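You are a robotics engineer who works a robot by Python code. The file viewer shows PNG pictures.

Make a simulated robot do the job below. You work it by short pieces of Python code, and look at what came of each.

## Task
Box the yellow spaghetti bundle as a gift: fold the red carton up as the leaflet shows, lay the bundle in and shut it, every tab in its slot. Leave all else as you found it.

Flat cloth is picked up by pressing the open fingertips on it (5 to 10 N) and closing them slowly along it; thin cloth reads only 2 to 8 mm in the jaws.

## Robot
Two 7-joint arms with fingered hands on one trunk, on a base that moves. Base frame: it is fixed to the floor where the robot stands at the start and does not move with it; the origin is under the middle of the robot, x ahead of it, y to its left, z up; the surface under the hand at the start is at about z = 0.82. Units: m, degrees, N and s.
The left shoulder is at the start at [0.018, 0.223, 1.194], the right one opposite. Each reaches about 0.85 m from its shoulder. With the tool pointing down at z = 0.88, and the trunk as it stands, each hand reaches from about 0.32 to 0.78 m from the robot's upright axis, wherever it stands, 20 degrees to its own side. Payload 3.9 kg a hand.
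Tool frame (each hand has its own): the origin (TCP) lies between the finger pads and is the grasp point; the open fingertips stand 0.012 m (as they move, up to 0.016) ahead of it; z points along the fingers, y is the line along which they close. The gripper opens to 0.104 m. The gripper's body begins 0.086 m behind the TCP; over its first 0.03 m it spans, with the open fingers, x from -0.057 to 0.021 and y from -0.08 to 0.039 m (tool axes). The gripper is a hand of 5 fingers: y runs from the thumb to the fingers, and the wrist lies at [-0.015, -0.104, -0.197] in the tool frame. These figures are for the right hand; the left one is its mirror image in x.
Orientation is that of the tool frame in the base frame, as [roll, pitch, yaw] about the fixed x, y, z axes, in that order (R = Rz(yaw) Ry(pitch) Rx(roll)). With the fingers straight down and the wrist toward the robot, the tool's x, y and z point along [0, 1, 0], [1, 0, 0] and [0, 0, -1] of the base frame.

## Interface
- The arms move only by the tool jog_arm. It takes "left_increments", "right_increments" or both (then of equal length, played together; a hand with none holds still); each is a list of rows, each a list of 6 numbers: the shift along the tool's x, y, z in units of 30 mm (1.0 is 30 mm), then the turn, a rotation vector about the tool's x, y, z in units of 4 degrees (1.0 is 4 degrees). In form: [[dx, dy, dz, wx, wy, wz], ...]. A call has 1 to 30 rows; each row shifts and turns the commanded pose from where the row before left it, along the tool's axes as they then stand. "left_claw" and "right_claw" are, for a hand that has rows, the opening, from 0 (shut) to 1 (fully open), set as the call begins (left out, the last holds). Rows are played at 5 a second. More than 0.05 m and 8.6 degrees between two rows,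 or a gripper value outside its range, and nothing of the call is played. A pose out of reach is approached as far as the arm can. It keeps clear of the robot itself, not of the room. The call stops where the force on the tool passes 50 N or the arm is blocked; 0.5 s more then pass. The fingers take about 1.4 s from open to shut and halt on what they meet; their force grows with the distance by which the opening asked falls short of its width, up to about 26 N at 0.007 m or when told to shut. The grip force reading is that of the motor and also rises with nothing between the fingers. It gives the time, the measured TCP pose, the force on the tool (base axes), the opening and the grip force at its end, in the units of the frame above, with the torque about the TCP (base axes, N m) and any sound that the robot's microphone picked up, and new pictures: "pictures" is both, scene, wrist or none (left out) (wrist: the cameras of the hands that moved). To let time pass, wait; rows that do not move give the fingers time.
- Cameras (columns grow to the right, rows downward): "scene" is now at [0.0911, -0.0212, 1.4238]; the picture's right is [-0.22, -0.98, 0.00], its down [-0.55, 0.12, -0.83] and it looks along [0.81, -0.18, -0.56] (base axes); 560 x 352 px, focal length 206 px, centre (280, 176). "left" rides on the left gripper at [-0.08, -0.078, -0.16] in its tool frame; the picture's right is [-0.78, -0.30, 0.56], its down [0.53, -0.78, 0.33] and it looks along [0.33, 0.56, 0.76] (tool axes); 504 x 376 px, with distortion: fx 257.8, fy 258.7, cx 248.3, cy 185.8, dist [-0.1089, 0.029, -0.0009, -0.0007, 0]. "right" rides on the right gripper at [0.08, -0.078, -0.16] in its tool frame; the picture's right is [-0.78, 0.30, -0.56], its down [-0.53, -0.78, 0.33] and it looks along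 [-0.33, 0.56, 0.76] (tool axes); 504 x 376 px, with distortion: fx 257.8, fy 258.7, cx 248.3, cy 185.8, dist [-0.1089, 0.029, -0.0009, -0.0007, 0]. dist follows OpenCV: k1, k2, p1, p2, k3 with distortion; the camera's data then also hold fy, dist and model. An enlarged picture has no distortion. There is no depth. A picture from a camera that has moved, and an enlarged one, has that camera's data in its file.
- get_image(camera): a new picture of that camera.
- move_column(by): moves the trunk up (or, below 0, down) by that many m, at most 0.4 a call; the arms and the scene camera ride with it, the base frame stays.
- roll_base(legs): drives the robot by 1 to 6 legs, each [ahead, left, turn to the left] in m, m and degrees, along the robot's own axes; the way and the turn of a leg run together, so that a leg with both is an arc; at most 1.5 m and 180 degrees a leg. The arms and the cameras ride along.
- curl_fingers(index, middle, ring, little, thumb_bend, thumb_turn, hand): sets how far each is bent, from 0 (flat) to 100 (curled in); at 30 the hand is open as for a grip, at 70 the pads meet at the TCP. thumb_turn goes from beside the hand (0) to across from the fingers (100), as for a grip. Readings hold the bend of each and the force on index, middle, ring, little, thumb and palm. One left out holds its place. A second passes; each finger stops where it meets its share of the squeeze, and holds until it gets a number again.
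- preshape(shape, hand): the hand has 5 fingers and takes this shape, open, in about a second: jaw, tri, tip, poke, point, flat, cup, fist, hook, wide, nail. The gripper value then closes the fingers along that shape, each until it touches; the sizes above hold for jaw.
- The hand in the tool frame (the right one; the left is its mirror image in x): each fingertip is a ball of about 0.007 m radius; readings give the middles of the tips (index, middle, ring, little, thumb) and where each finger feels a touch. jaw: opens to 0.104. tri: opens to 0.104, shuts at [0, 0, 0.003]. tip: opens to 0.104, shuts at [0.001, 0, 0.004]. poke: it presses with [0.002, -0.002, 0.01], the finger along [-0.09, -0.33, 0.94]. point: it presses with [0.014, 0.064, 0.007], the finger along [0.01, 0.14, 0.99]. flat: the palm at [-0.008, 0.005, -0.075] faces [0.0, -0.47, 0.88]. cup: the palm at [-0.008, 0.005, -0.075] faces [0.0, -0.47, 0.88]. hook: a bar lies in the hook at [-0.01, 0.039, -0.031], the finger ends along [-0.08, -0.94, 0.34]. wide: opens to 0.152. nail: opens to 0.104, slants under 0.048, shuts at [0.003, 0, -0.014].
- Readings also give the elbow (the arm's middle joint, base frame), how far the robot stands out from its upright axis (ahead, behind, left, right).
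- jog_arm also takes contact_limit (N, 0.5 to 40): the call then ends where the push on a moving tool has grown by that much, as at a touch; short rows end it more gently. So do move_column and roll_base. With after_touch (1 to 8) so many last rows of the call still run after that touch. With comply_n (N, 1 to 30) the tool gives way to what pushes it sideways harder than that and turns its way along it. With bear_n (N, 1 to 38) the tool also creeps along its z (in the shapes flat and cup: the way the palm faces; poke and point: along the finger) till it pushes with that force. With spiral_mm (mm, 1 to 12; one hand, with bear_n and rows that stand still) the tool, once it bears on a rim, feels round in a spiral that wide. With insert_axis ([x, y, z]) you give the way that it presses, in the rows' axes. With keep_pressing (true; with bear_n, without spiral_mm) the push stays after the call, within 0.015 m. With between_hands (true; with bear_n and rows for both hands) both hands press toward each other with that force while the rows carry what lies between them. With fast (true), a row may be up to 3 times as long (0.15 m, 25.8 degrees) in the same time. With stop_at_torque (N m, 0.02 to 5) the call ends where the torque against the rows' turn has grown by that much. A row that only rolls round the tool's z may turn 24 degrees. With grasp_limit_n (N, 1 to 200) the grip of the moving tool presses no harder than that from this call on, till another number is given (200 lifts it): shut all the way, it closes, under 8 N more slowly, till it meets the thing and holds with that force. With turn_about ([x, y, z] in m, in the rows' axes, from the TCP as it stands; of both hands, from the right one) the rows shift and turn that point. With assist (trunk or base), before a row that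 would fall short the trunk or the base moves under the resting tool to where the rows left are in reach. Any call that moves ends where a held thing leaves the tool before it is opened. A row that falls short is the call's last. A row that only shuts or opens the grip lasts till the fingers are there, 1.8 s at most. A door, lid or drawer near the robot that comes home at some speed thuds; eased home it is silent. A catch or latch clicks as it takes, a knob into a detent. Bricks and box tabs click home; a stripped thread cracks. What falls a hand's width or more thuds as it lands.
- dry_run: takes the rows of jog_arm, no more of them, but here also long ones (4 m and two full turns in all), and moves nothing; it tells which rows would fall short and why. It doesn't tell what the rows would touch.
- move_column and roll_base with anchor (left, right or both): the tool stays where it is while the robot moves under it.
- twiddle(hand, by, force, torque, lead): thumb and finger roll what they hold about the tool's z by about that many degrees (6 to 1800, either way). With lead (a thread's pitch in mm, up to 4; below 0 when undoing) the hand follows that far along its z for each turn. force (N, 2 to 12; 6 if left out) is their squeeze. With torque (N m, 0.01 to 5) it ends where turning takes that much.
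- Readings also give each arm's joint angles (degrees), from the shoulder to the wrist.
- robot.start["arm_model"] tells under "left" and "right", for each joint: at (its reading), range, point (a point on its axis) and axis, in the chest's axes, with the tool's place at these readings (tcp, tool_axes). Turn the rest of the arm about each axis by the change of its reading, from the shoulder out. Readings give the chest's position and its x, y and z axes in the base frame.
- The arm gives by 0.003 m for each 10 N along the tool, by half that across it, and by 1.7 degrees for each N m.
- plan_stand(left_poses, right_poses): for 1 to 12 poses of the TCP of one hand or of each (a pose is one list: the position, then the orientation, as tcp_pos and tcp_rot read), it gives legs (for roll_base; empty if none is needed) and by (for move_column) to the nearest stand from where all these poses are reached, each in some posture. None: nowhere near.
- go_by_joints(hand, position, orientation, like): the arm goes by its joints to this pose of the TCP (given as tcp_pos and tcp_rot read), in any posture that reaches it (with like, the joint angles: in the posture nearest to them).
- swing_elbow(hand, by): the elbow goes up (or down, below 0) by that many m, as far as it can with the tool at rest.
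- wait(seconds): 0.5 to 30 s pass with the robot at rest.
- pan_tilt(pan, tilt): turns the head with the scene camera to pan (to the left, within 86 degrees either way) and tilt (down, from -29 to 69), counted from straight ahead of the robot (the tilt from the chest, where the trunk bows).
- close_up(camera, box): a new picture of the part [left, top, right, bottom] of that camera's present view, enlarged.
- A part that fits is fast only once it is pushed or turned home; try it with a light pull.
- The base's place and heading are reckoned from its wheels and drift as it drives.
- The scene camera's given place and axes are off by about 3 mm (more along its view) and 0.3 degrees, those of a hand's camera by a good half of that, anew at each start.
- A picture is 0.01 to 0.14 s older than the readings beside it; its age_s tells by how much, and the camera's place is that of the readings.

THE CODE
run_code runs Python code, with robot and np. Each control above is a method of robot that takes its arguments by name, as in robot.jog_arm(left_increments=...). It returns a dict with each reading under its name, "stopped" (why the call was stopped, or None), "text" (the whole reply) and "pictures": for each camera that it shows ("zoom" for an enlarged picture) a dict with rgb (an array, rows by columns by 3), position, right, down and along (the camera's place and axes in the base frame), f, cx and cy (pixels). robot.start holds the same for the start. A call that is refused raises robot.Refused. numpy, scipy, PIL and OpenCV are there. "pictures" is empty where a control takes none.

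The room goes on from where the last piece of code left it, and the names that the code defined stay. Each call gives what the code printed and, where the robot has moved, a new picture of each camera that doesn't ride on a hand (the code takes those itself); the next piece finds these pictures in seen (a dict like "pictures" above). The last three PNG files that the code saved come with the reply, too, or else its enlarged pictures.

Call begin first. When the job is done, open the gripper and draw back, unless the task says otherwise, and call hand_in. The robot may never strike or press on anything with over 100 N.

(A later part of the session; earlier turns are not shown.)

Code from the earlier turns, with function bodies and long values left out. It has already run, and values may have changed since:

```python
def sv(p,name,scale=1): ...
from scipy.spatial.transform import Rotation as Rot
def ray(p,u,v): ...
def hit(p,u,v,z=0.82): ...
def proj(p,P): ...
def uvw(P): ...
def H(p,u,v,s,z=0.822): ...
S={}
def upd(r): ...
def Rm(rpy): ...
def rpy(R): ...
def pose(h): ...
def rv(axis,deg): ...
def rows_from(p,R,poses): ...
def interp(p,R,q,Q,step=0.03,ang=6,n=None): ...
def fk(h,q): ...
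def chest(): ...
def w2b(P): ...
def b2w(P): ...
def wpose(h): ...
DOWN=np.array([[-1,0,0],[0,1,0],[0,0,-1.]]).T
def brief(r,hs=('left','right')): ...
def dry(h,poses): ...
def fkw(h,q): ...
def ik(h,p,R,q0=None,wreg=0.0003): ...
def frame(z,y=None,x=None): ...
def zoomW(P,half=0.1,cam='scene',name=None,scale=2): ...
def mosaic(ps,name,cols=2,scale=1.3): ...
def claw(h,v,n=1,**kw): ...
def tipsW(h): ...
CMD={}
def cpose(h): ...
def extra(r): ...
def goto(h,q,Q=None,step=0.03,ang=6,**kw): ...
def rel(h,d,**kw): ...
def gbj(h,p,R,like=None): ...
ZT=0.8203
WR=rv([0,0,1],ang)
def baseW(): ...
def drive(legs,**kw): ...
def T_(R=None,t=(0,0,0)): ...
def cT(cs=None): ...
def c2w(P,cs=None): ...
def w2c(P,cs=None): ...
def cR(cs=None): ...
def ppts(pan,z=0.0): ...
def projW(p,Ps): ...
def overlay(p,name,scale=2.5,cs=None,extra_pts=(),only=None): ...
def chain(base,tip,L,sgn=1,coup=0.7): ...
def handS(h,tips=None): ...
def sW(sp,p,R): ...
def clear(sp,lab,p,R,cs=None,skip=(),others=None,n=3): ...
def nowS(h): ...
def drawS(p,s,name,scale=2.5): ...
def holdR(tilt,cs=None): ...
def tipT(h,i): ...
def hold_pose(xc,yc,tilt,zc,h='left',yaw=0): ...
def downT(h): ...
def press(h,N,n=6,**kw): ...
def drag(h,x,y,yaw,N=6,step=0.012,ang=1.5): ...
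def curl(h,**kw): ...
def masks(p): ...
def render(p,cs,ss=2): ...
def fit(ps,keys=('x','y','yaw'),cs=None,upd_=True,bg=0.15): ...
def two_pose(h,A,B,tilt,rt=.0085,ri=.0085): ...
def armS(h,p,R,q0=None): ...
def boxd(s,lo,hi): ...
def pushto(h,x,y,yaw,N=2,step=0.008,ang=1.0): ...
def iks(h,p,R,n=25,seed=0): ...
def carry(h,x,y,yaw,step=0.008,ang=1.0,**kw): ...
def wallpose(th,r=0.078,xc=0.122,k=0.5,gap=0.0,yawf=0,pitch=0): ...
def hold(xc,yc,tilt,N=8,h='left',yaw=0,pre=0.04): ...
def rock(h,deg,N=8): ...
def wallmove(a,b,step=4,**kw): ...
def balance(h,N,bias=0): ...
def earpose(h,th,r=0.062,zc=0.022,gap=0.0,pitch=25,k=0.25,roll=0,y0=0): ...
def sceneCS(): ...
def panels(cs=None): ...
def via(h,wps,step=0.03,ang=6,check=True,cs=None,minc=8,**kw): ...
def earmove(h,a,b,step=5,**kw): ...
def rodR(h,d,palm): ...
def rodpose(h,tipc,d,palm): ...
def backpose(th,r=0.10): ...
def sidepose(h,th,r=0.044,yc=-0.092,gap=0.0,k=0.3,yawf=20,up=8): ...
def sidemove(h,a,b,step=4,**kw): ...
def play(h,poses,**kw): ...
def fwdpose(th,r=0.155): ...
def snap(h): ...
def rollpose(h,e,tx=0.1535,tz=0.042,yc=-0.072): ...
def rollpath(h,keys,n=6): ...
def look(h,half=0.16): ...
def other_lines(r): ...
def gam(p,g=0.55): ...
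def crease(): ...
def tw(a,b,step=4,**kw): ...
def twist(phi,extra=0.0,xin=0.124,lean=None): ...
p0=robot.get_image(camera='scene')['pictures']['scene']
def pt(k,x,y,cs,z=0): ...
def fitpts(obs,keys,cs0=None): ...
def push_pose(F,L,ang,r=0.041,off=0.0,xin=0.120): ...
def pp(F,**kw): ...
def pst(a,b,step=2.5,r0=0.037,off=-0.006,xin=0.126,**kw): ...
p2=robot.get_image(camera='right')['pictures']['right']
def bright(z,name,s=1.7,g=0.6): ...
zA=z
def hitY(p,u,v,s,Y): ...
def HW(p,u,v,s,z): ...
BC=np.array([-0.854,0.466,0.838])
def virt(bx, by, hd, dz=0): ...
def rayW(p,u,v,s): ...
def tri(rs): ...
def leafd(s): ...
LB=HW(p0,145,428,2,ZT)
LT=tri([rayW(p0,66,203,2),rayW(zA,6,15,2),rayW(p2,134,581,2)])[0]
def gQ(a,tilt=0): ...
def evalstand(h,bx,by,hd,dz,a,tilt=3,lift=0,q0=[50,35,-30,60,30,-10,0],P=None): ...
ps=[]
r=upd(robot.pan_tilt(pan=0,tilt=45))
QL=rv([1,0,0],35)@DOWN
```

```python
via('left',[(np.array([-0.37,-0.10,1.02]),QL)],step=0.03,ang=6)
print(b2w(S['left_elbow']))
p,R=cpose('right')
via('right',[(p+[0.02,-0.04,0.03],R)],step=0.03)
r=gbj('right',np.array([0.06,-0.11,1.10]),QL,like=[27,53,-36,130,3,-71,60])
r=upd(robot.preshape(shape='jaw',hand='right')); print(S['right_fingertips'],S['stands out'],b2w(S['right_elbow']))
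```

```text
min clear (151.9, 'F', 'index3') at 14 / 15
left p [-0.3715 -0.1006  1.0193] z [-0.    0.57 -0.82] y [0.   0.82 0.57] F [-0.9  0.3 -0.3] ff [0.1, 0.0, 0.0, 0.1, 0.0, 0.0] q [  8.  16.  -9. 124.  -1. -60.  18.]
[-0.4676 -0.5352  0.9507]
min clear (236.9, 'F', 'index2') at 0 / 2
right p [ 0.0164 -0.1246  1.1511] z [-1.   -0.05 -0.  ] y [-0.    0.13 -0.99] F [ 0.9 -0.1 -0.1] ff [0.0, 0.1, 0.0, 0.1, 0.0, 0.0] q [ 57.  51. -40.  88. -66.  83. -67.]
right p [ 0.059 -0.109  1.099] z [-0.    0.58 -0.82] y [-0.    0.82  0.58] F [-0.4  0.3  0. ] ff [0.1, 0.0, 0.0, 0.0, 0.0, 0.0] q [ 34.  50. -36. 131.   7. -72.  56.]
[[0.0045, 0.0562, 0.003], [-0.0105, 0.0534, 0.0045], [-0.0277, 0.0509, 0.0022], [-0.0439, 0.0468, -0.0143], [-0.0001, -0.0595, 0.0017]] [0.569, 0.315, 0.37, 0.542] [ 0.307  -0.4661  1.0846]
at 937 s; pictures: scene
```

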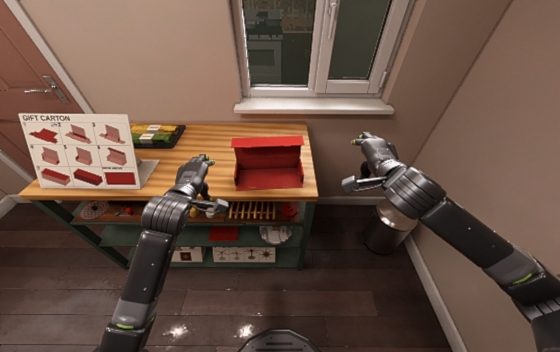

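```python
r=drive([[0,0.40,0]])
r=upd(robot.pan_tilt(pan=28,tilt=25))
z=zoomW([-0.955,0.115,0.95],0.25); sv(z,'a.png',2)
z=zoomW([-0.955,0.075,0.88],0.22); sv(z,'b.png',2)
```

```text
None base (array([-0.562, -0.609,  0.   ]), np.float64(-0.36035681755345195))
at 944 s; pictures: scene, a.png, b.png
```

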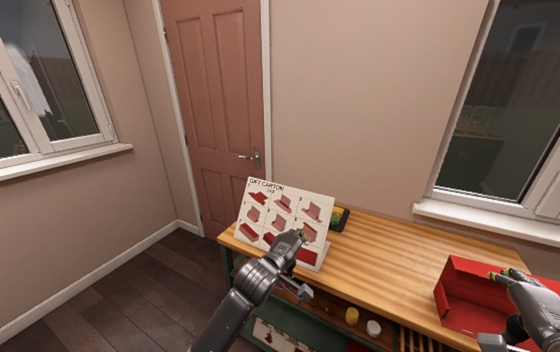

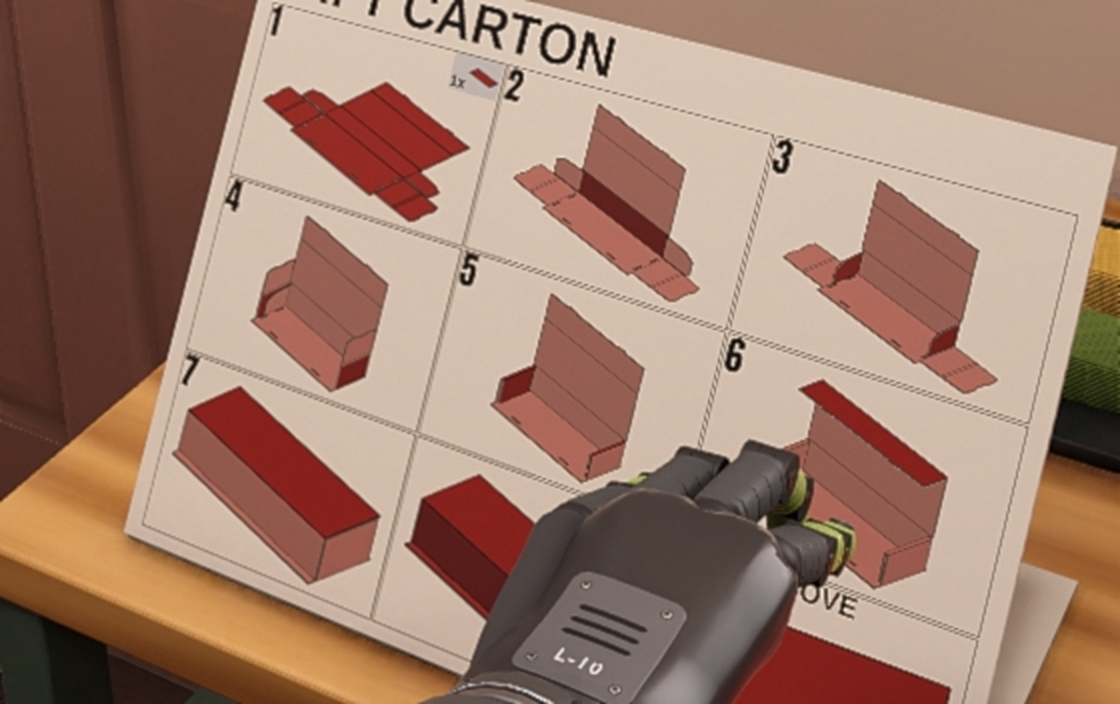

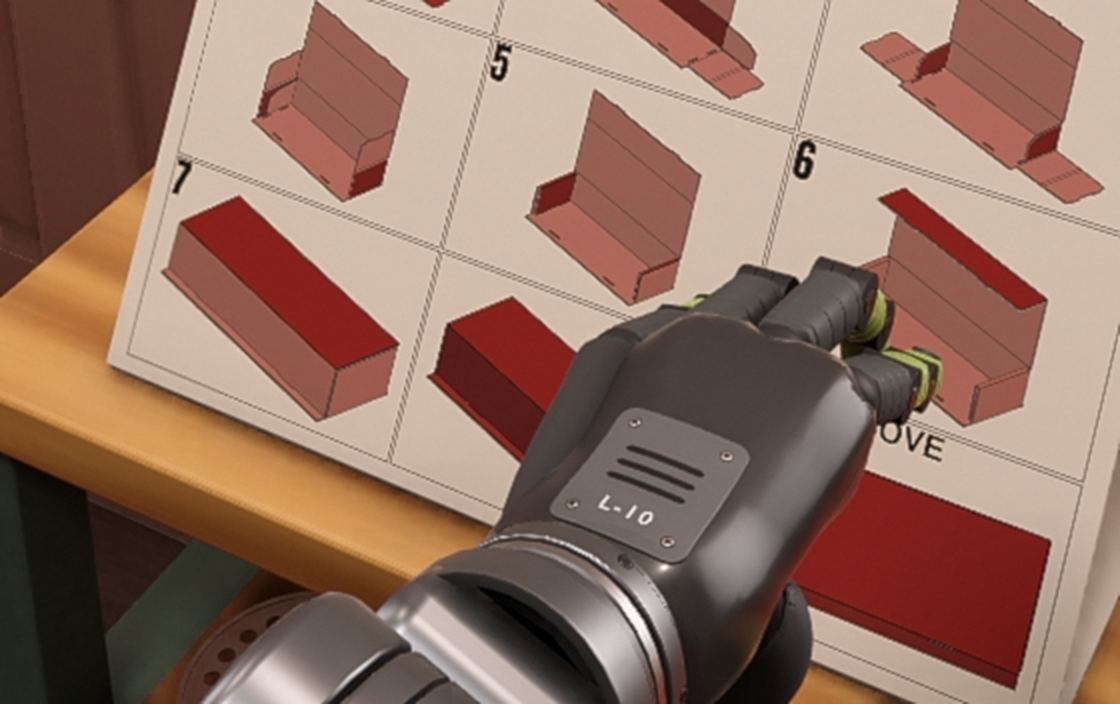

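```python
def legW(x,y,hd=None):
    b,h0=baseW(); d=rv([0,0,1],-h0)@(np.array([x,y,0])-b); return [float(d[1]),float(-d[0]),0.0]
r=drive([[0,0,35]])
r=drive([legW(-0.50,-0.50)])
r=drive([[0,0,35]]); brief(r)
r=upd(robot.pan_tilt(pan=-50,tilt=35)); sv(r['pictures']['scene'],'a.png',2)
```

```text
None base (array([-0.5623, -0.6078,  0.    ]), np.float64(34.63964318244655))
None base (array([-0.4982, -0.5018,  0.    ]), np.float64(34.63964318244655))
None base (array([-0.4974, -0.5033,  0.    ]), np.float64(69.03964318244654))
left p [-1.0496 -0.5184  1.0191] z [-0.53  0.2  -0.82] y [-0.77  0.29  0.57] F [ 0.4 -0.4  0.3] ff [0.1, 0.0, 0.1, 0.0, 0.1, 0.0] q [  8.  16.  -9. 124.  -1. -60.  18.]
right p [-0.8889 -0.1192  1.0999] z [-0.54  0.2  -0.82] y [-0.76  0.29  0.58] F [-0.5 -0.1 -0.4] ff [0.0, 0.1, 0.0, 0.0, 0.1, 0.0] q [ 34.  50. -36. 131.   7. -72.  56.]
at 955 s; pictures: scene, a.png
```

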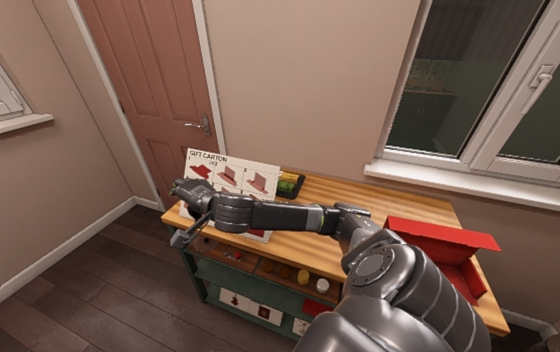

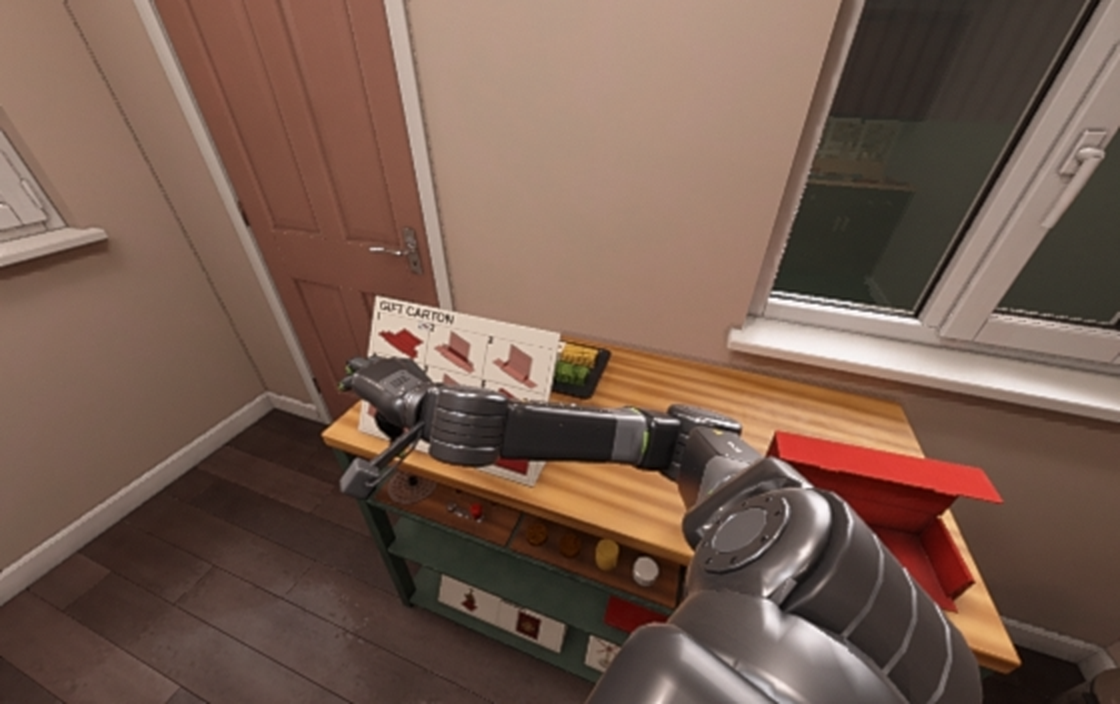

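```python
ps_=r['pictures']['scene']
print('table FL',HW(ps_,322,435,2,ZT),'FR',HW(ps_,1019,661,2,ZT),'BR',HW(ps_,902,404,2,ZT),'leaf',HW(ps_,532,486,2,ZT))
overlay(ps_,'a.png',2,sceneCS())
CART=([-0.352,0.03,0.8],[-0.05,0.18,1.0])
def armpath(h,wps,n=5,f=None,g=None):
    p,R=cpose(h); q=S[h+'_joint angles']; sp,lab=handS(h)
    for P,Q in wps:
        for a,b in interp(p,R,np.array(P,float),Q,0.08,20):
            q,e,ea,pw=ik(h,a,b,q)
            s=np.array([np.r_[pw[3]+(pw[5]-pw[3])*t,0.05] for t in np.linspace(0,1,9)]+[np.r_[pw[1]+(pw[3]-pw[1])*t,0.065] for t in np.linspace(0,1,7)])
            hs=sW(sp,a,b)
            print(np.round(a,2),np.round(q),round(e*1000),'elb',np.round(pw[3],2),'leaf',round(leafd(s)*1000),round(leafd(hs)*1000),'cart',round(boxd(s,*CART)*1000))
        p,R=np.array(P,float),Q
QG=gQ(15,3)
p,R=cpose('right')
Qm=Rot.from_matrix([R,QG]).mean().as_matrix()
wps=[([-0.70,0.07,1.16],Qm),([-0.63,0.28,1.10],QG)]
armpath('right',wps)
```

```text
table FL [-1.2206  0.0115  0.8203] FR [ 0.0053 -0.0081  0.8203] BR [0.0191 0.5474 0.8203] leaf [-0.7332  0.0386  0.8203]
[-0.84 -0.07  1.11] [ 48.  70. -51. 135.  14. -71.  77.] 0 elb [-0.42  0.03  1.18] leaf 302 213 cart 129
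[-0.79 -0.02  1.13] [ 45.  82. -45. 138.  23. -69.  84.] 0 elb [-0.36  0.03  1.23] leaf 320 173 cart 164
[-0.75  0.02  1.14] [ 44.  97. -43. 137.  32. -63.  90.] 0 elb [-0.3   0.01  1.29] leaf 320 135 cart 223
[-0.7   0.07  1.16] [ 61. 105. -57. 134.  43. -60.  87.] 0 elb [-0.26 -0.01  1.3 ] leaf 322 115 cart 242
[-0.68  0.14  1.14] [ 58. 106. -58. 122.  49. -58.  86.] 0 elb [-0.26 -0.01  1.31] leaf 282 81 cart 245
[-0.65  0.21  1.12] [ 50. 104. -52. 108.  56. -57.  84.] 0 elb [-0.28 -0.    1.31] leaf 248 109 cart 246
[-0.63  0.28  1.1 ] [ 30.  99. -35.  90.  64. -57.  80.] 0 elb [-0.3   0.01  1.31] leaf 225 114 cart 241
at 955 s; pictures: a.png
```

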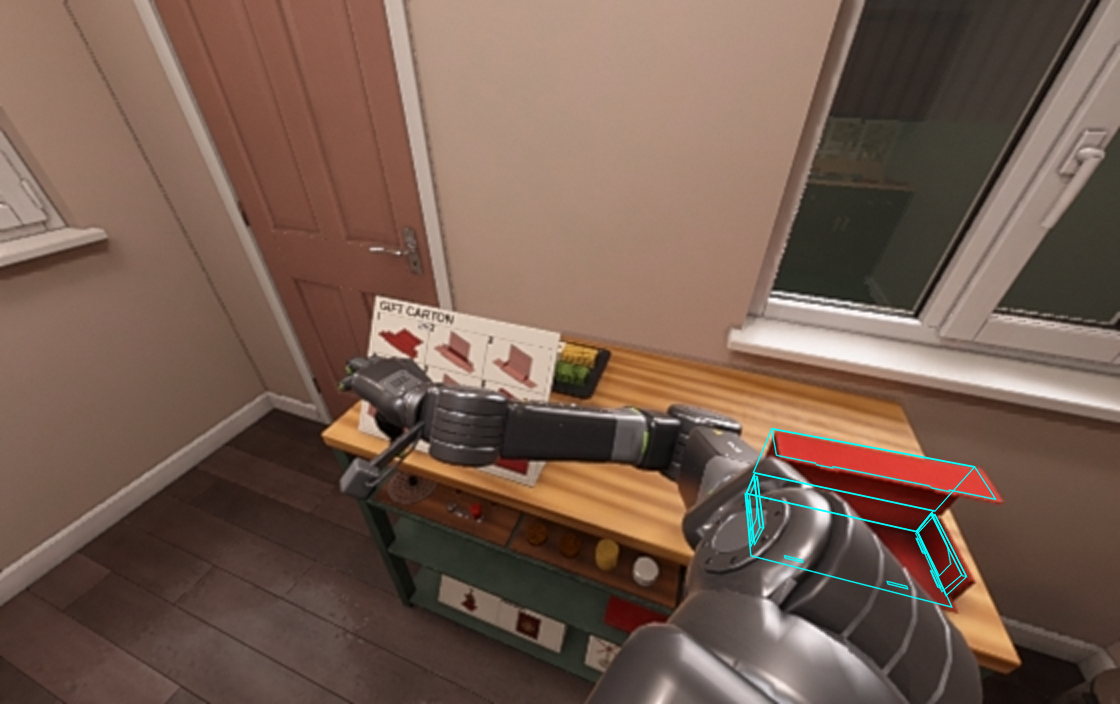

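```python
via('right',[([-0.71,0.06,1.17],Qm)],step=0.03,ang=6); print(b2w(S['right_elbow']))
via('right',[([-0.63,0.28,1.10],QG)],step=0.03,ang=6); print(b2w(S['right_elbow']))
p2=robot.get_image(camera='right')['pictures']['right']; sv(p2,'a.png',2)
```

```text
min clear (250.1, 'other', 'cam') at 0 / 9
right p [-0.7117  0.0588  1.171 ] z [-0.38  0.18 -0.91] y [-0.49  0.79  0.36] F [-0.2  0.2 -1. ] ff [0.1, 0.0, 0.0, 0.1, 0.0, 0.0] q [ -6.  69.  31. 134.  41. -86.  64.]
[-0.3221  0.0005  1.1476]
min clear (267.7, 'table', 'ring3') at 8 / 9
right p [-0.6288  0.2801  1.1008] z [-0.26  0.05 -0.97] y [-0.    1.    0.05] F [ 0.3 -0.1 -0.5] ff [0.0, 0.0, 0.0, 0.0, 0.1, 0.0] q [ -3.  73.  26.  90.  44. -80.  62.]
[-0.331   0.0127  1.1714]
at 962 s; pictures: scene, a.png
```

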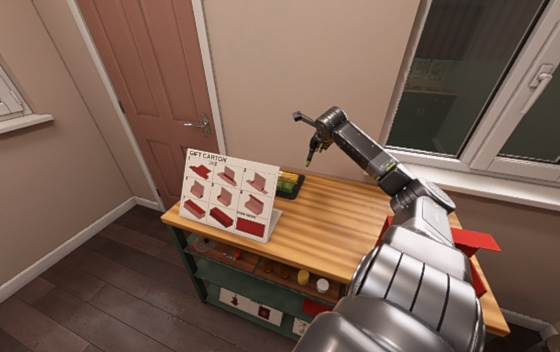

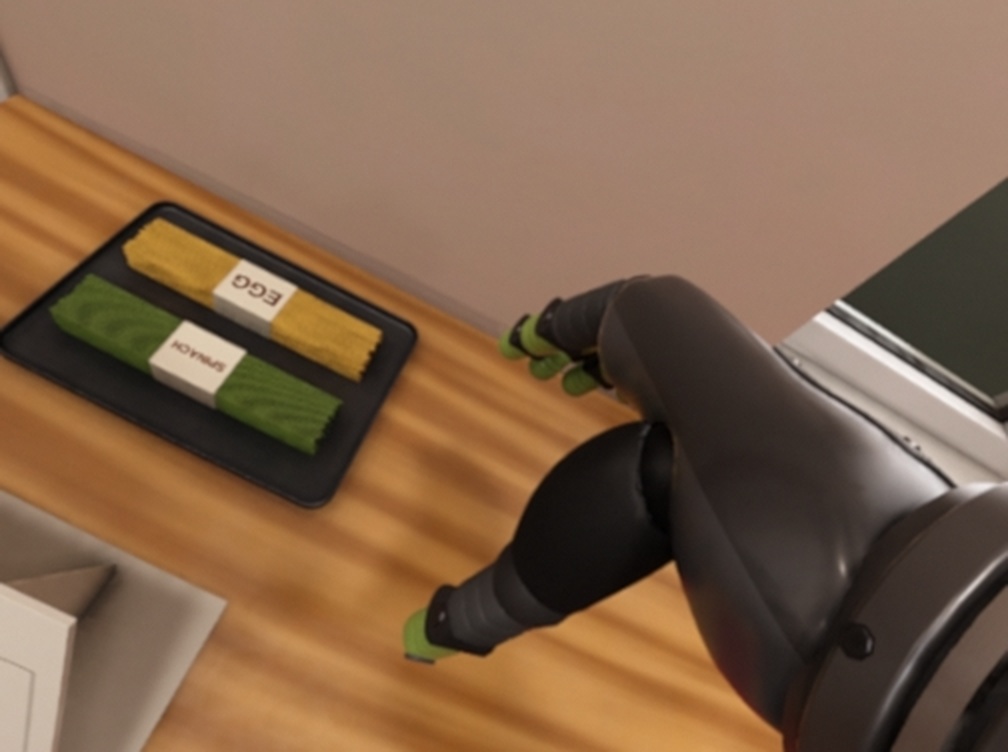

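```python
r=drive([legW(-0.565,-0.355)]); brief(r); extra(r); print(b2w(S['right_elbow']),S['stands out'])
p2=robot.get_image(camera='right')['pictures']['right']; sv(p2,'a.png',2)
z=zoomW([-0.845,0.44,0.85],0.17,cam='right'); sv(z,'b.png',2)
```

```text
None base (array([-0.5652, -0.3524,  0.    ]), np.float64(69.03964318244654))
left p [-1.1172 -0.3717  1.0209] z [-0.53  0.2  -0.82] y [-0.77  0.29  0.57] F [ 0.2 -0.3  0.3] ff [0.0, 0.0, 0.0, 0.1, 0.0, 0.0] q [  8.  16.  -9. 124.  -1. -60.  18.]
right p [-0.699   0.4274  1.1007] z [-0.25  0.05 -0.97] y [-0.    1.    0.05] F [-0.1  0.3 -0.2] ff [0.0, 0.0, 0.0, 0.0, 0.0, 0.0] q [ -3.  73.  27.  90.  44. -80.  62.]
[-0.3985  0.1577  1.1723] [0.569, 0.315, 0.37, 0.763]
at 967 s; pictures: scene, a.png, b.png
```

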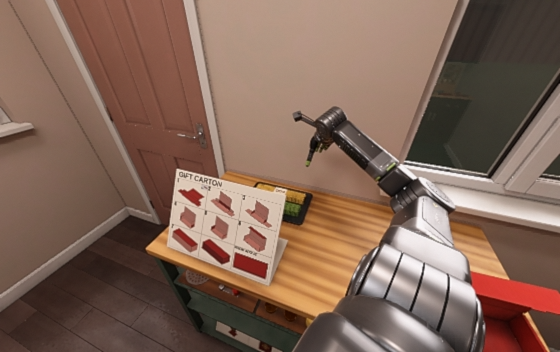

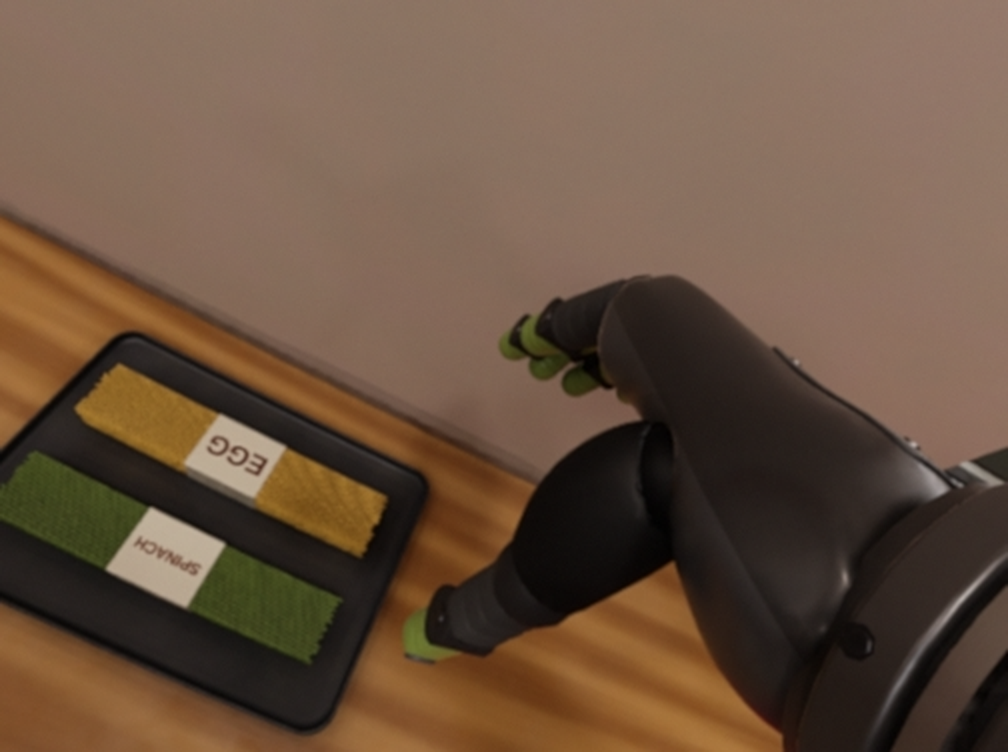

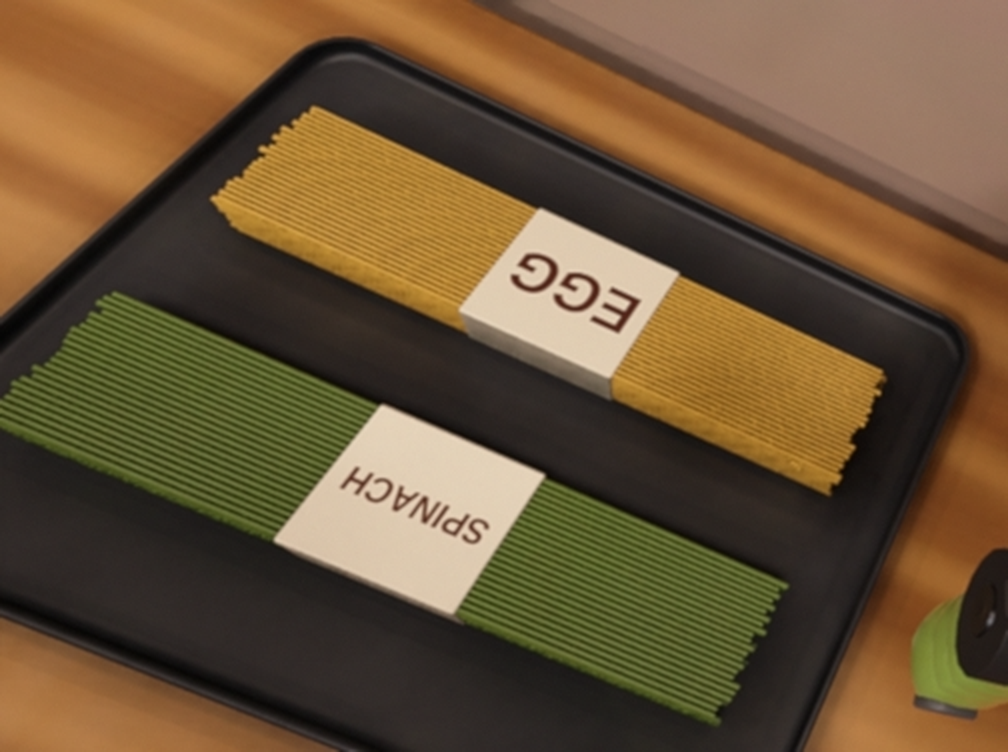

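```python
zB=z; bandB=[(459,314),(611,378),(679,272),(540,208)]
pts=np.array([HW(z,u,v,2,0.852) for u,v in bandB]); print(pts,pts.mean(0))
print([HW(z,u,v,2,0.852) for u,v in[(211,199),(840,478),(884,373),(314,106)]])
print('green',[HW(z,u,v,2,0.852) for u,v in[(381,404),(546,474)]],'wall',HW(z,980,250,2,ZT))
def armnow(h='right'):
    q=S[h+'_joint angles']; _,_,pw=fkw(h,q)
    s=np.array([np.r_[pw[3]+(pw[5]-pw[3])*t,0.05] for t in np.linspace(0,1,9)]+[np.r_[pw[1]+(pw[3]-pw[1])*t,0.065] for t in np.linspace(0,1,7)])
    print('   elbow',np.round(b2w(S[h+'_elbow']),3),'leaf arm',round(leafd(s)*1000),'hand',round(leafd(nowS(h))*1000),'cart',round(boxd(s,*CART)*1000))
LB[0]=-0.733
armnow()
via('right',[([-0.80,0.44,1.08],QG)]); armnow()
r=upd(robot.move_column(by=-0.07)); CMD.clear(); brief(r,('right',)); armnow()
```

```text
[[-0.8685  0.4473  0.852 ]
 [-0.8095  0.4474  0.852 ]
 [-0.8092  0.4953  0.852 ]
 [-0.8685  0.4963  0.852 ]] [-0.8389  0.4716  0.852 ]
[array([-0.9627,  0.4505,  0.852 ]), array([-0.7155,  0.4463,  0.852 ]), array([-0.7168,  0.4911,  0.852 ]), array([-0.9603,  0.4972,  0.852 ])]
green [array([-0.871 ,  0.4098,  0.852 ]), array([-0.8108,  0.409 ,  0.852 ])] wall [-0.6977  0.5781  0.8203]
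   elbow [-0.398  0.158  1.172] leaf arm 199 hand 165 cart 114
min clear (247.7, 'table', 'ring3') at 3 / 4
right p [-0.7992  0.4409  1.0794] z [-0.25  0.05 -0.97] y [-0.    1.    0.05] F [-0.4  0.2  1.1] ff [0.0, 0.0, 0.0, 0.0, 0.0, 0.0] q [ 40.  65. -15.  76.  35. -79.  64.]
   elbow [-0.492  0.171  1.165] leaf arm 136 hand 170 cart 150
right p [-0.7975  0.4399  1.0104] z [-0.25  0.05 -0.97] y [-0.    1.    0.05] F [-0.6  0.1  0.9] ff [0.0, 0.1, 0.0, 0.0, 0.0, 0.0] q [ 37.  57.   2.  78.  24. -85.  55.]
   elbow [-0.519  0.161  1.054] leaf arm 71 hand 121 cart 112
at 973 s; pictures: scene
```

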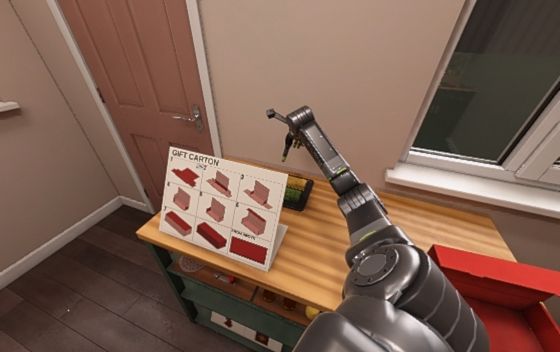

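```python
QG=gQ(20,2)
via('right',[([-0.80,0.45,1.01],QG)]); armnow()
r=upd(robot.swing_elbow(hand='right',by=0.06)); CMD.clear(); brief(r,('right',)); armnow()
r=upd(robot.move_column(by=-0.05)); CMD.clear(); brief(r,('right',)); armnow(); print(S['chest position'])
armpath('right',[([-0.839,0.472,0.90],QG),([-0.839,0.472,0.842],QG)])
z=zoomW([-0.84,0.46,0.85],0.12,cam='right'); sv(z,'b.png',2)
```

```text
min clear (174.3, 'table', 'ring3') at 0 / 1
right p [-0.8012  0.4497  1.0092] z [-0.35  0.03 -0.94] y [0.   1.   0.03] F [-0.1  0.1 -0.8] ff [0.0, 0.0, 0.1, 0.0, 0.0, 0.0] q [ 36.  56.   6.  75.  27. -80.  55.]
   elbow [-0.516  0.156  1.054] leaf arm 79 hand 129 cart 108
right p [-0.8016  0.4496  1.0093] z [-0.35  0.03 -0.94] y [0.   1.   0.03] F [0.1 0.  0. ] ff [0.0, 0.0, 0.1, 0.0, 0.0, 0.0] q [ 38.  69. -15.  75.  42. -72.  67.]
   elbow [-0.476  0.177  1.107] leaf arm 103 hand 128 cart 98
right p [-0.8018  0.4509  0.9591] z [-0.35  0.03 -0.94] y [0.   1.   0.03] F [-0.1 -0.4 -0.4] ff [0.1, 0.1, 0.0, 0.0, 0.0, 0.0] q [ 34.  62.   2.  78.  34. -78.  60.]
   elbow [-0.496  0.17   1.015] leaf arm 75 hand 105 cart 82
[0.7309, -0.8892, 1.1391]
[-0.84  0.47  0.9 ] [ 59.  70. -50.  64.  49. -57.  74.] 0 elb [-0.51  0.19  1.08] leaf 69 112 cart 110
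[-0.84  0.47  0.84] [ 48.  65. -40.  60.  44. -52.  74.] 0 elb [-0.52  0.18  1.04] leaf 59 103 cart 104
at 981 s; pictures: scene, b.png
```

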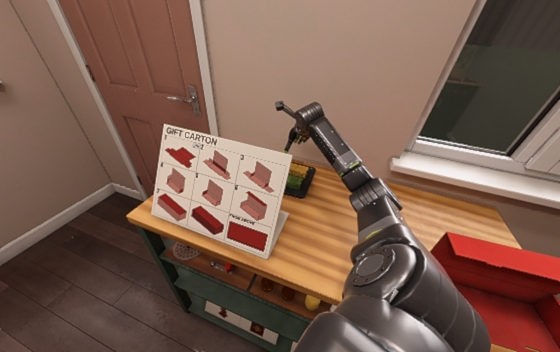

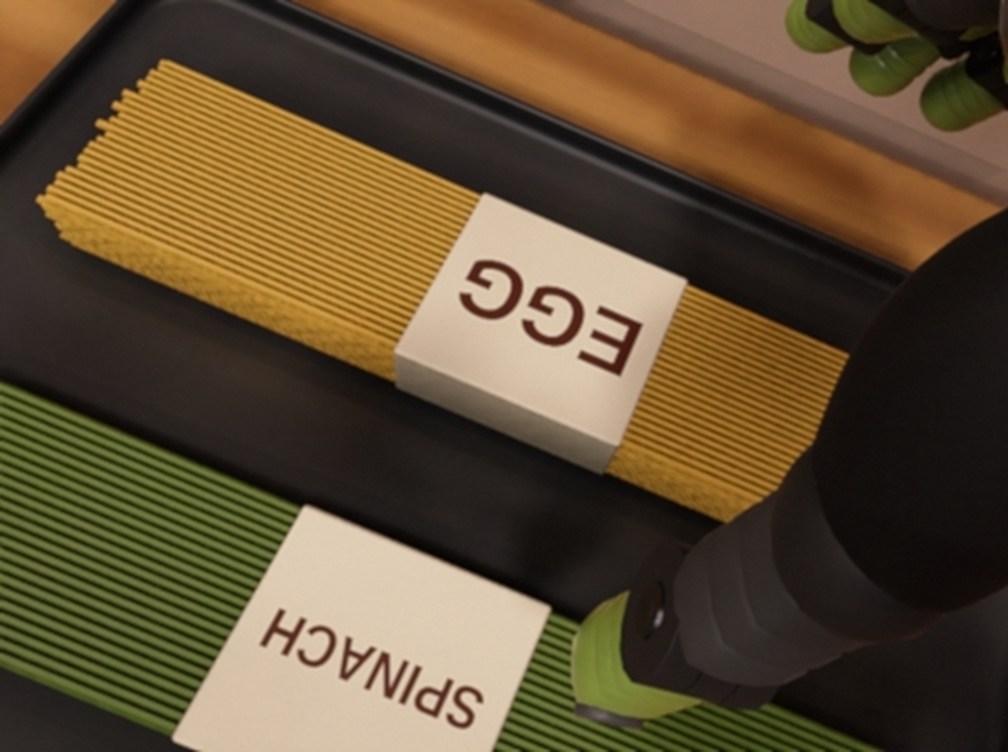

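```python
zC=z; bandC=[(394,350),(619,446),(688,279),(484,192)]
for a,b in zip(bandB,bandC): print(tri([rayW(zB,*a,2),rayW(zC,*b,2)]),HW(zC,*b,2,0.852))
print('bottom',tri([rayW(zB,611,397,2),rayW(zC,604,472,2)]),HW(zC,604,472,2,ZT+0.003),HW(zC,396,386,2,ZT+0.003))
print('green',HW(zC,303,505,2,0.852),HW(zC,552,606,2,0.852),'ends',HW(zC,37,198,2,0.852),HW(zC,162,60,2,0.852))
claw('right',0.66,3); print(S['right_opening'] if 'right_opening' in S else [k for k in S if k.startswith('right')],S['right_fingertips'])
r=upd(robot.swing_elbow(hand='right',by=0.05)); CMD.clear(); armnow()
via('right',[([-0.838,0.471,0.90],QG)],step=0.015); armnow()
print(np.round(tipsW('right'),4))
z=zoomW([-0.84,0.465,0.86],0.10,cam='right'); sv(z,'b.png',2)
```

```text
(array([-0.8705,  0.4496,  0.8467]), [1.0, 1.0]) [-0.8698  0.449   0.852 ]
(array([-0.8094,  0.4473,  0.8524]), [0.1, 0.1]) [-0.8094  0.4475  0.852 ]
(array([-0.8086,  0.494 ,  0.856 ]), [0.2, 0.2]) [-0.8084  0.4959  0.852 ]
(array([-0.8685,  0.4964,  0.8527]), [0.4, 0.4]) [-0.8688  0.4971  0.852 ]
bottom (array([-0.8097,  0.4465,  0.8289]), [0.1, 0.1]) [-0.8095  0.4478  0.8233] [-0.8698  0.4487  0.8233]
green [-0.8712  0.4096  0.852 ] [-0.8104  0.4088  0.852 ] ends [-0.9638  0.4513  0.852 ] [-0.9614  0.4974  0.852 ]
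['right_tcp_pos', 'right_tcp_rot', 'right_force', 'right_torque', 'right_finger_gap', 'right_gripper_force', 'right_shape', 'right_bend', 'right_finger forces', 'right_fingertips', 'right_joint angles', 'right_elbow', 'right hand out of reach, approached as far as the arm can', "right joints allow a turn about the tool's z of", 'right_mean force', 'right_touch', 'right_still pressing with'] [[0.0054, 0.0417, 0.0035], [-0.0111, 0.0412, 0.0037], [-0.028, 0.0415, -0.0001], [-0.0429, 0.045, -0.0128], [-0.0005, -0.0417, 0.003]]
   elbow [-0.47   0.182  1.06 ] leaf arm 83 hand 106 cart 70
min clear (64.5, 'table', 'ring3') at 4 / 5
right p [-0.8375  0.4701  0.9013] z [-0.34  0.04 -0.94] y [-0.    1.    0.04] F [-0.5 -0.5  0. ] ff [0.0, 0.1, 0.0, 0.0, 0.0, 0.0] q [ 43.  62. -18.  66.  36. -65.  65.]
   elbow [-0.523  0.174  1.028] leaf arm 59 hand 110 cart 107
[[-0.8439  0.5118  0.9015]
 [-0.8285  0.5116  0.8957]
 [-0.8113  0.512   0.8935]
 [-0.7929  0.5153  0.9005]
 [-0.838   0.4285  0.8967]]
at 987 s; pictures: scene, b.png
```

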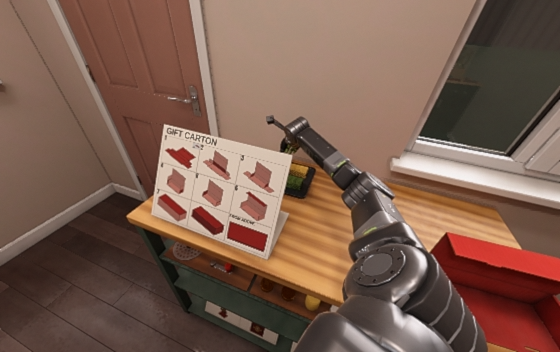

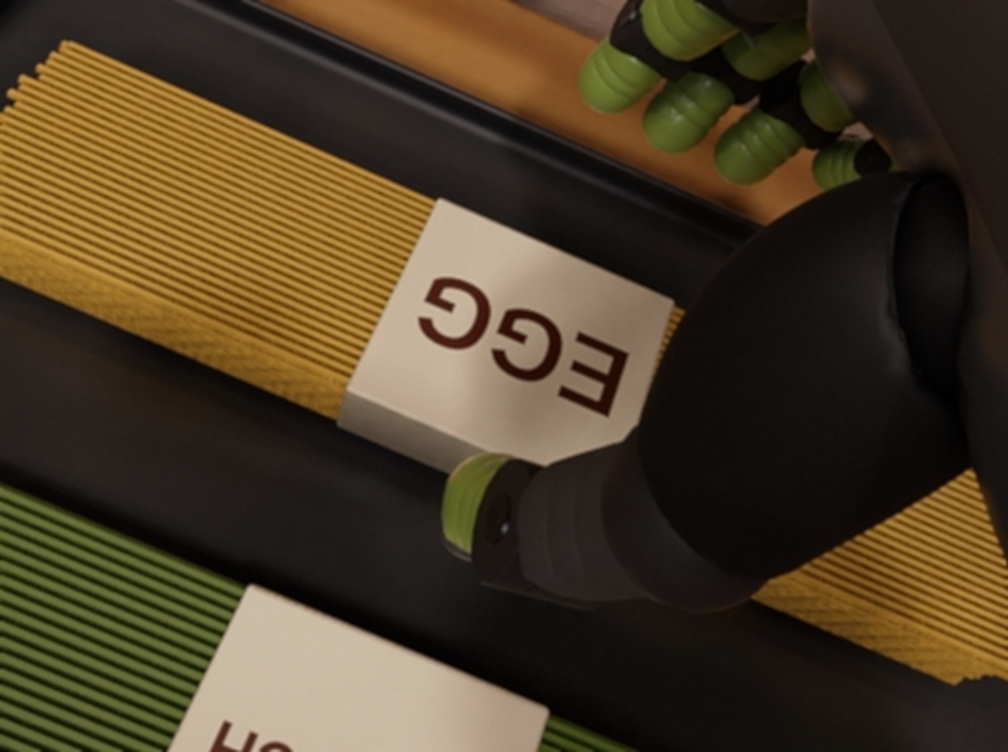

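```python
QG=rv([0,0,1],-0.9)@gQ(19,0)
goto('right',[-0.840,0.472,0.872],QG,step=0.01); armnow()
r=goto('right',[-0.840,0.472,0.8425],QG,step=0.004,contact_limit=3); armnow()
print(np.round(tipsW('right'),4))
z=zoomW([-0.84,0.465,0.85],0.10,cam='right'); sv(z,'a.png',2)
```

```text
right p [-0.8391  0.4722  0.8728] z [-0.33  0.01 -0.94] y [ 0.02  1.   -0.  ] F [-0.3 -0.   0. ] ff [0.0, 0.1, 0.1, 0.0, 0.0, 0.1] q [ 44.  60. -19.  62.  36. -64.  64.]
   elbow [-0.53   0.171  1.021] leaf arm 54 hand 114 cart 116
right p [-0.8385  0.4718  0.8428] z [-0.33  0.01 -0.94] y [0.02 1.   0.  ] F [ 0.9  1.1 -0.8] ff [0.0, 0.1, 0.1, 0.0, 0.0, 0.0] q [ 42.  58. -19.  59.  35. -60.  65.]
   elbow [-0.534  0.169  1.003] leaf arm 50 hand 108 cart 116
[[-0.8448  0.514   0.8415]
 [-0.8285  0.5128  0.8357]
 [-0.8113  0.5128  0.8338]
 [-0.793   0.516   0.8409]
 [-0.8397  0.4301  0.8397]]
at 990 s; pictures: scene, a.png
```

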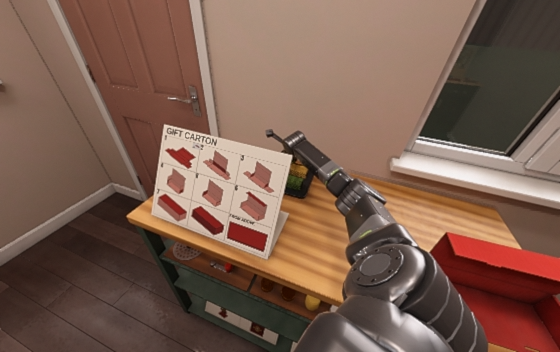

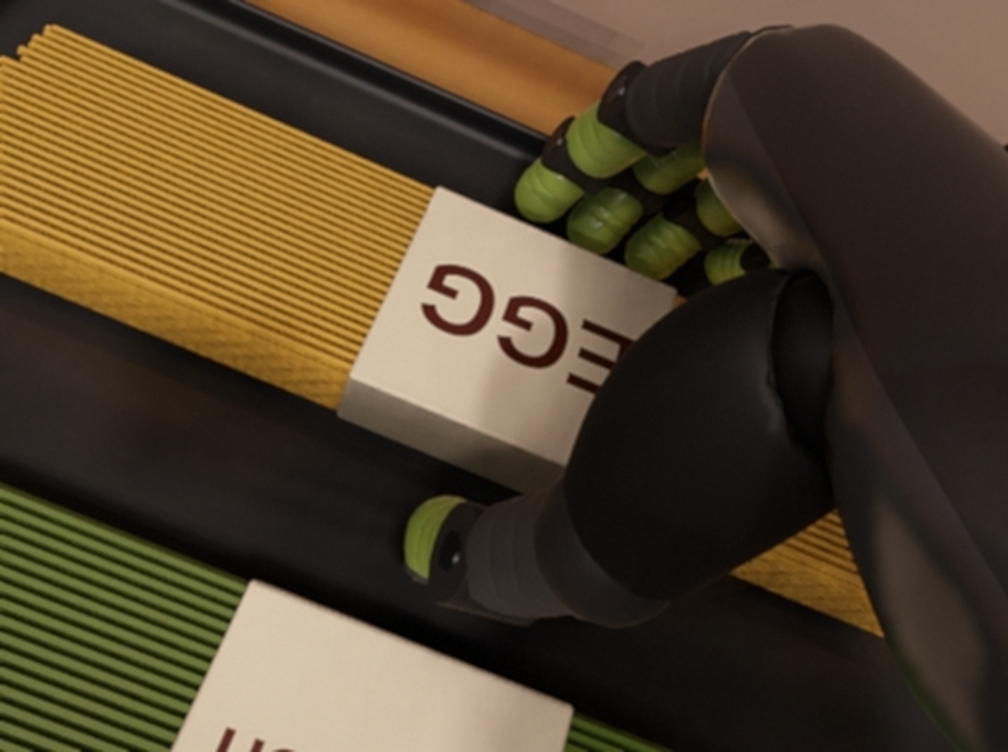

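```python
claw('right',0.53,2)
r=claw('right',0.0,5,grasp_limit_n=18); brief(r,('right',)); extra(r); print(S['right_finger_gap'],S['right_gripper_force']); print(np.round(tipsW('right'),4))
z=zoomW([-0.84,0.465,0.85],0.13,cam='right'); sv(z,'a.png',2)
r=rel('right',[0,0,0.015],step=0.004); extra(r); print(S['right_finger_gap'],S['right_gripper_force'])
r=upd(robot.wait(seconds=0.6)); brief(r,('right',)); print(WR.T@np.array(S['right_torque']))
p2=robot.get_image(camera='right')['pictures']['right']; sv(p2,'b.png',2)
```

```text
right p [-0.8381  0.4707  0.8429] z [-0.33  0.   -0.94] y [0.01 1.   0.  ] F [-0.1 -0.  -0.1] ff [8.7, 4.4, 2.3, 0.8, 15.7, 0.1] q [ 41.  58. -19.  60.  35. -60.  65.]
0.0408 17.9
[[-0.8449  0.4993  0.8409]
 [-0.8285  0.5001  0.8361]
 [-0.811   0.4977  0.8342]
 [-0.794   0.4983  0.8403]
 [-0.8402  0.4422  0.8404]]
right p [-0.8392  0.4722  0.857 ] z [-0.33  0.   -0.94] y [ 0.02  1.   -0.  ] F [ 0.2 -0.2 -3.7] ff [9.6, 4.7, 2.8, 0.3, 17.4, 0.0] q [ 43.  59. -20.  60.  36. -62.  65.]
0.0403 17.9
right p [-0.8396  0.4719  0.8567] z [-0.33  0.   -0.94] y [ 0.02  1.   -0.  ] F [ 0.5  0.2 -3.3] ff [9.5, 4.7, 2.6, 0.3, 17.3, 0.0] q [ 43.  59. -20.  60.  36. -62.  65.]
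[-0.0355  0.0405  0.02  ]
at 995 s; pictures: scene, a.png, b.png
```

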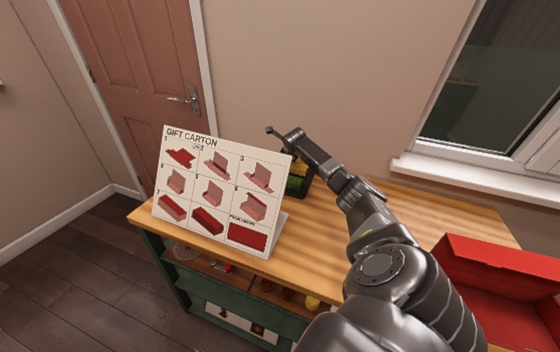

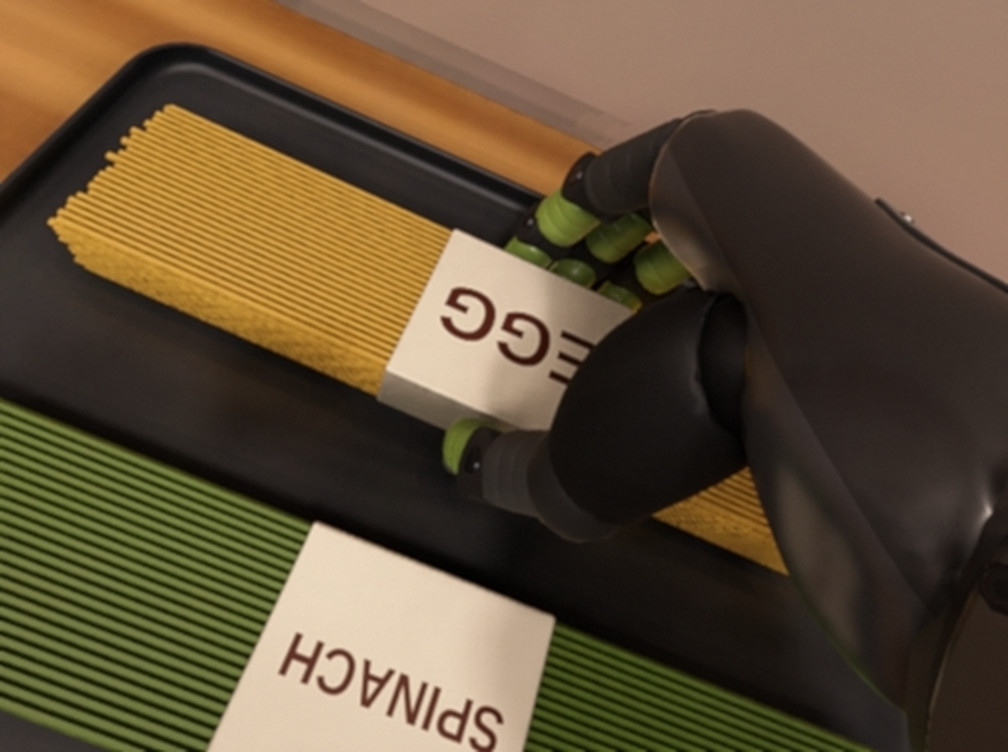

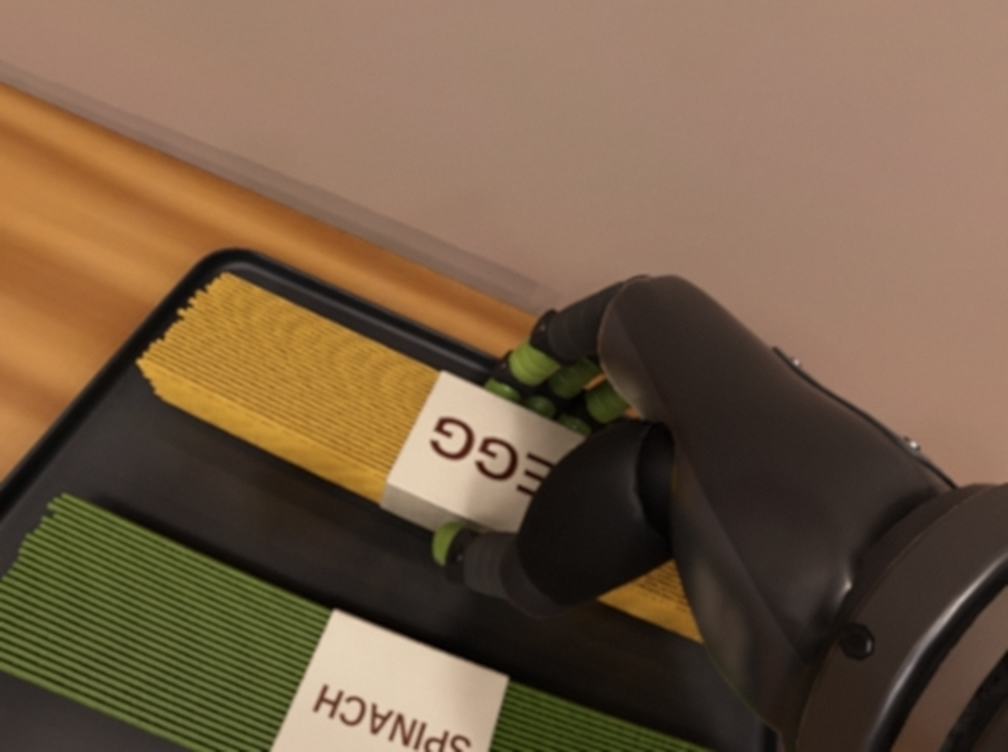

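```python
c=[HW(z,u,v,2,0.852) for u,v in[(48,221),(172,105),(385,369),(455,229)]]; print(np.round(c,4))
yawb=np.degrees(np.arctan2((c[2]+c[3]-c[0]-c[1])[1],(c[2]+c[3]-c[0]-c[1])[0])); print(yawb)
pg=np.array([-0.8381,0.4707,0.8429]); Rg=wpose('right')[1]
bc=(c[2]+c[3])/2+rv([0,0,1],yawb)@[0.030,0,0]; bc[2]=0.8377
BH_p=Rg.T@(bc-pg); BH_R=Rg.T@rv([0,0,1],yawb); print(bc,BH_p)
rel('right',[0.01,-0.005,0.09],step=0.012); armnow()
r=upd(robot.move_column(by=0.12)); CMD.clear(); brief(r,('right',)); armnow(); extra(r)
p3=robot.get_image(camera='right')['pictures']['right']; mosaic([p2,p3],'b.png',2,1.5)
```

```text
[[-0.9642  0.453   0.852 ]
 [-0.9598  0.5     0.852 ]
 [-0.87    0.4493  0.852 ]
 [-0.8679  0.4979  0.852 ]]
-1.7927445918940597
[-0.839   0.4727  0.8377] [-0.0009  0.002   0.0052]
right p [-0.8288  0.4676  0.9457] z [-0.33  0.   -0.94] y [ 0.02  1.   -0.  ] F [ 0.1  0.  -4. ] ff [9.5, 4.9, 2.1, 0.9, 17.2, 0.0] q [ 48.  64. -18.  67.  38. -73.  62.]
   elbow [-0.524  0.178  1.046] leaf arm 68 hand 122 cart 112
right p [-0.8304  0.4668  1.0668] z [-0.33  0.   -0.94] y [ 0.02  1.   -0.  ] F [-0.5 -0.2 -3.6] ff [9.4, 4.9, 2.1, 0.8, 17.4, 0.1] q [ 47.  52.  -4.  62.  24. -77.  53.]
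   elbow [-0.551  0.159  1.139] leaf arm 99 hand 186 cart 179
at 999 s; pictures: scene, b.png
```

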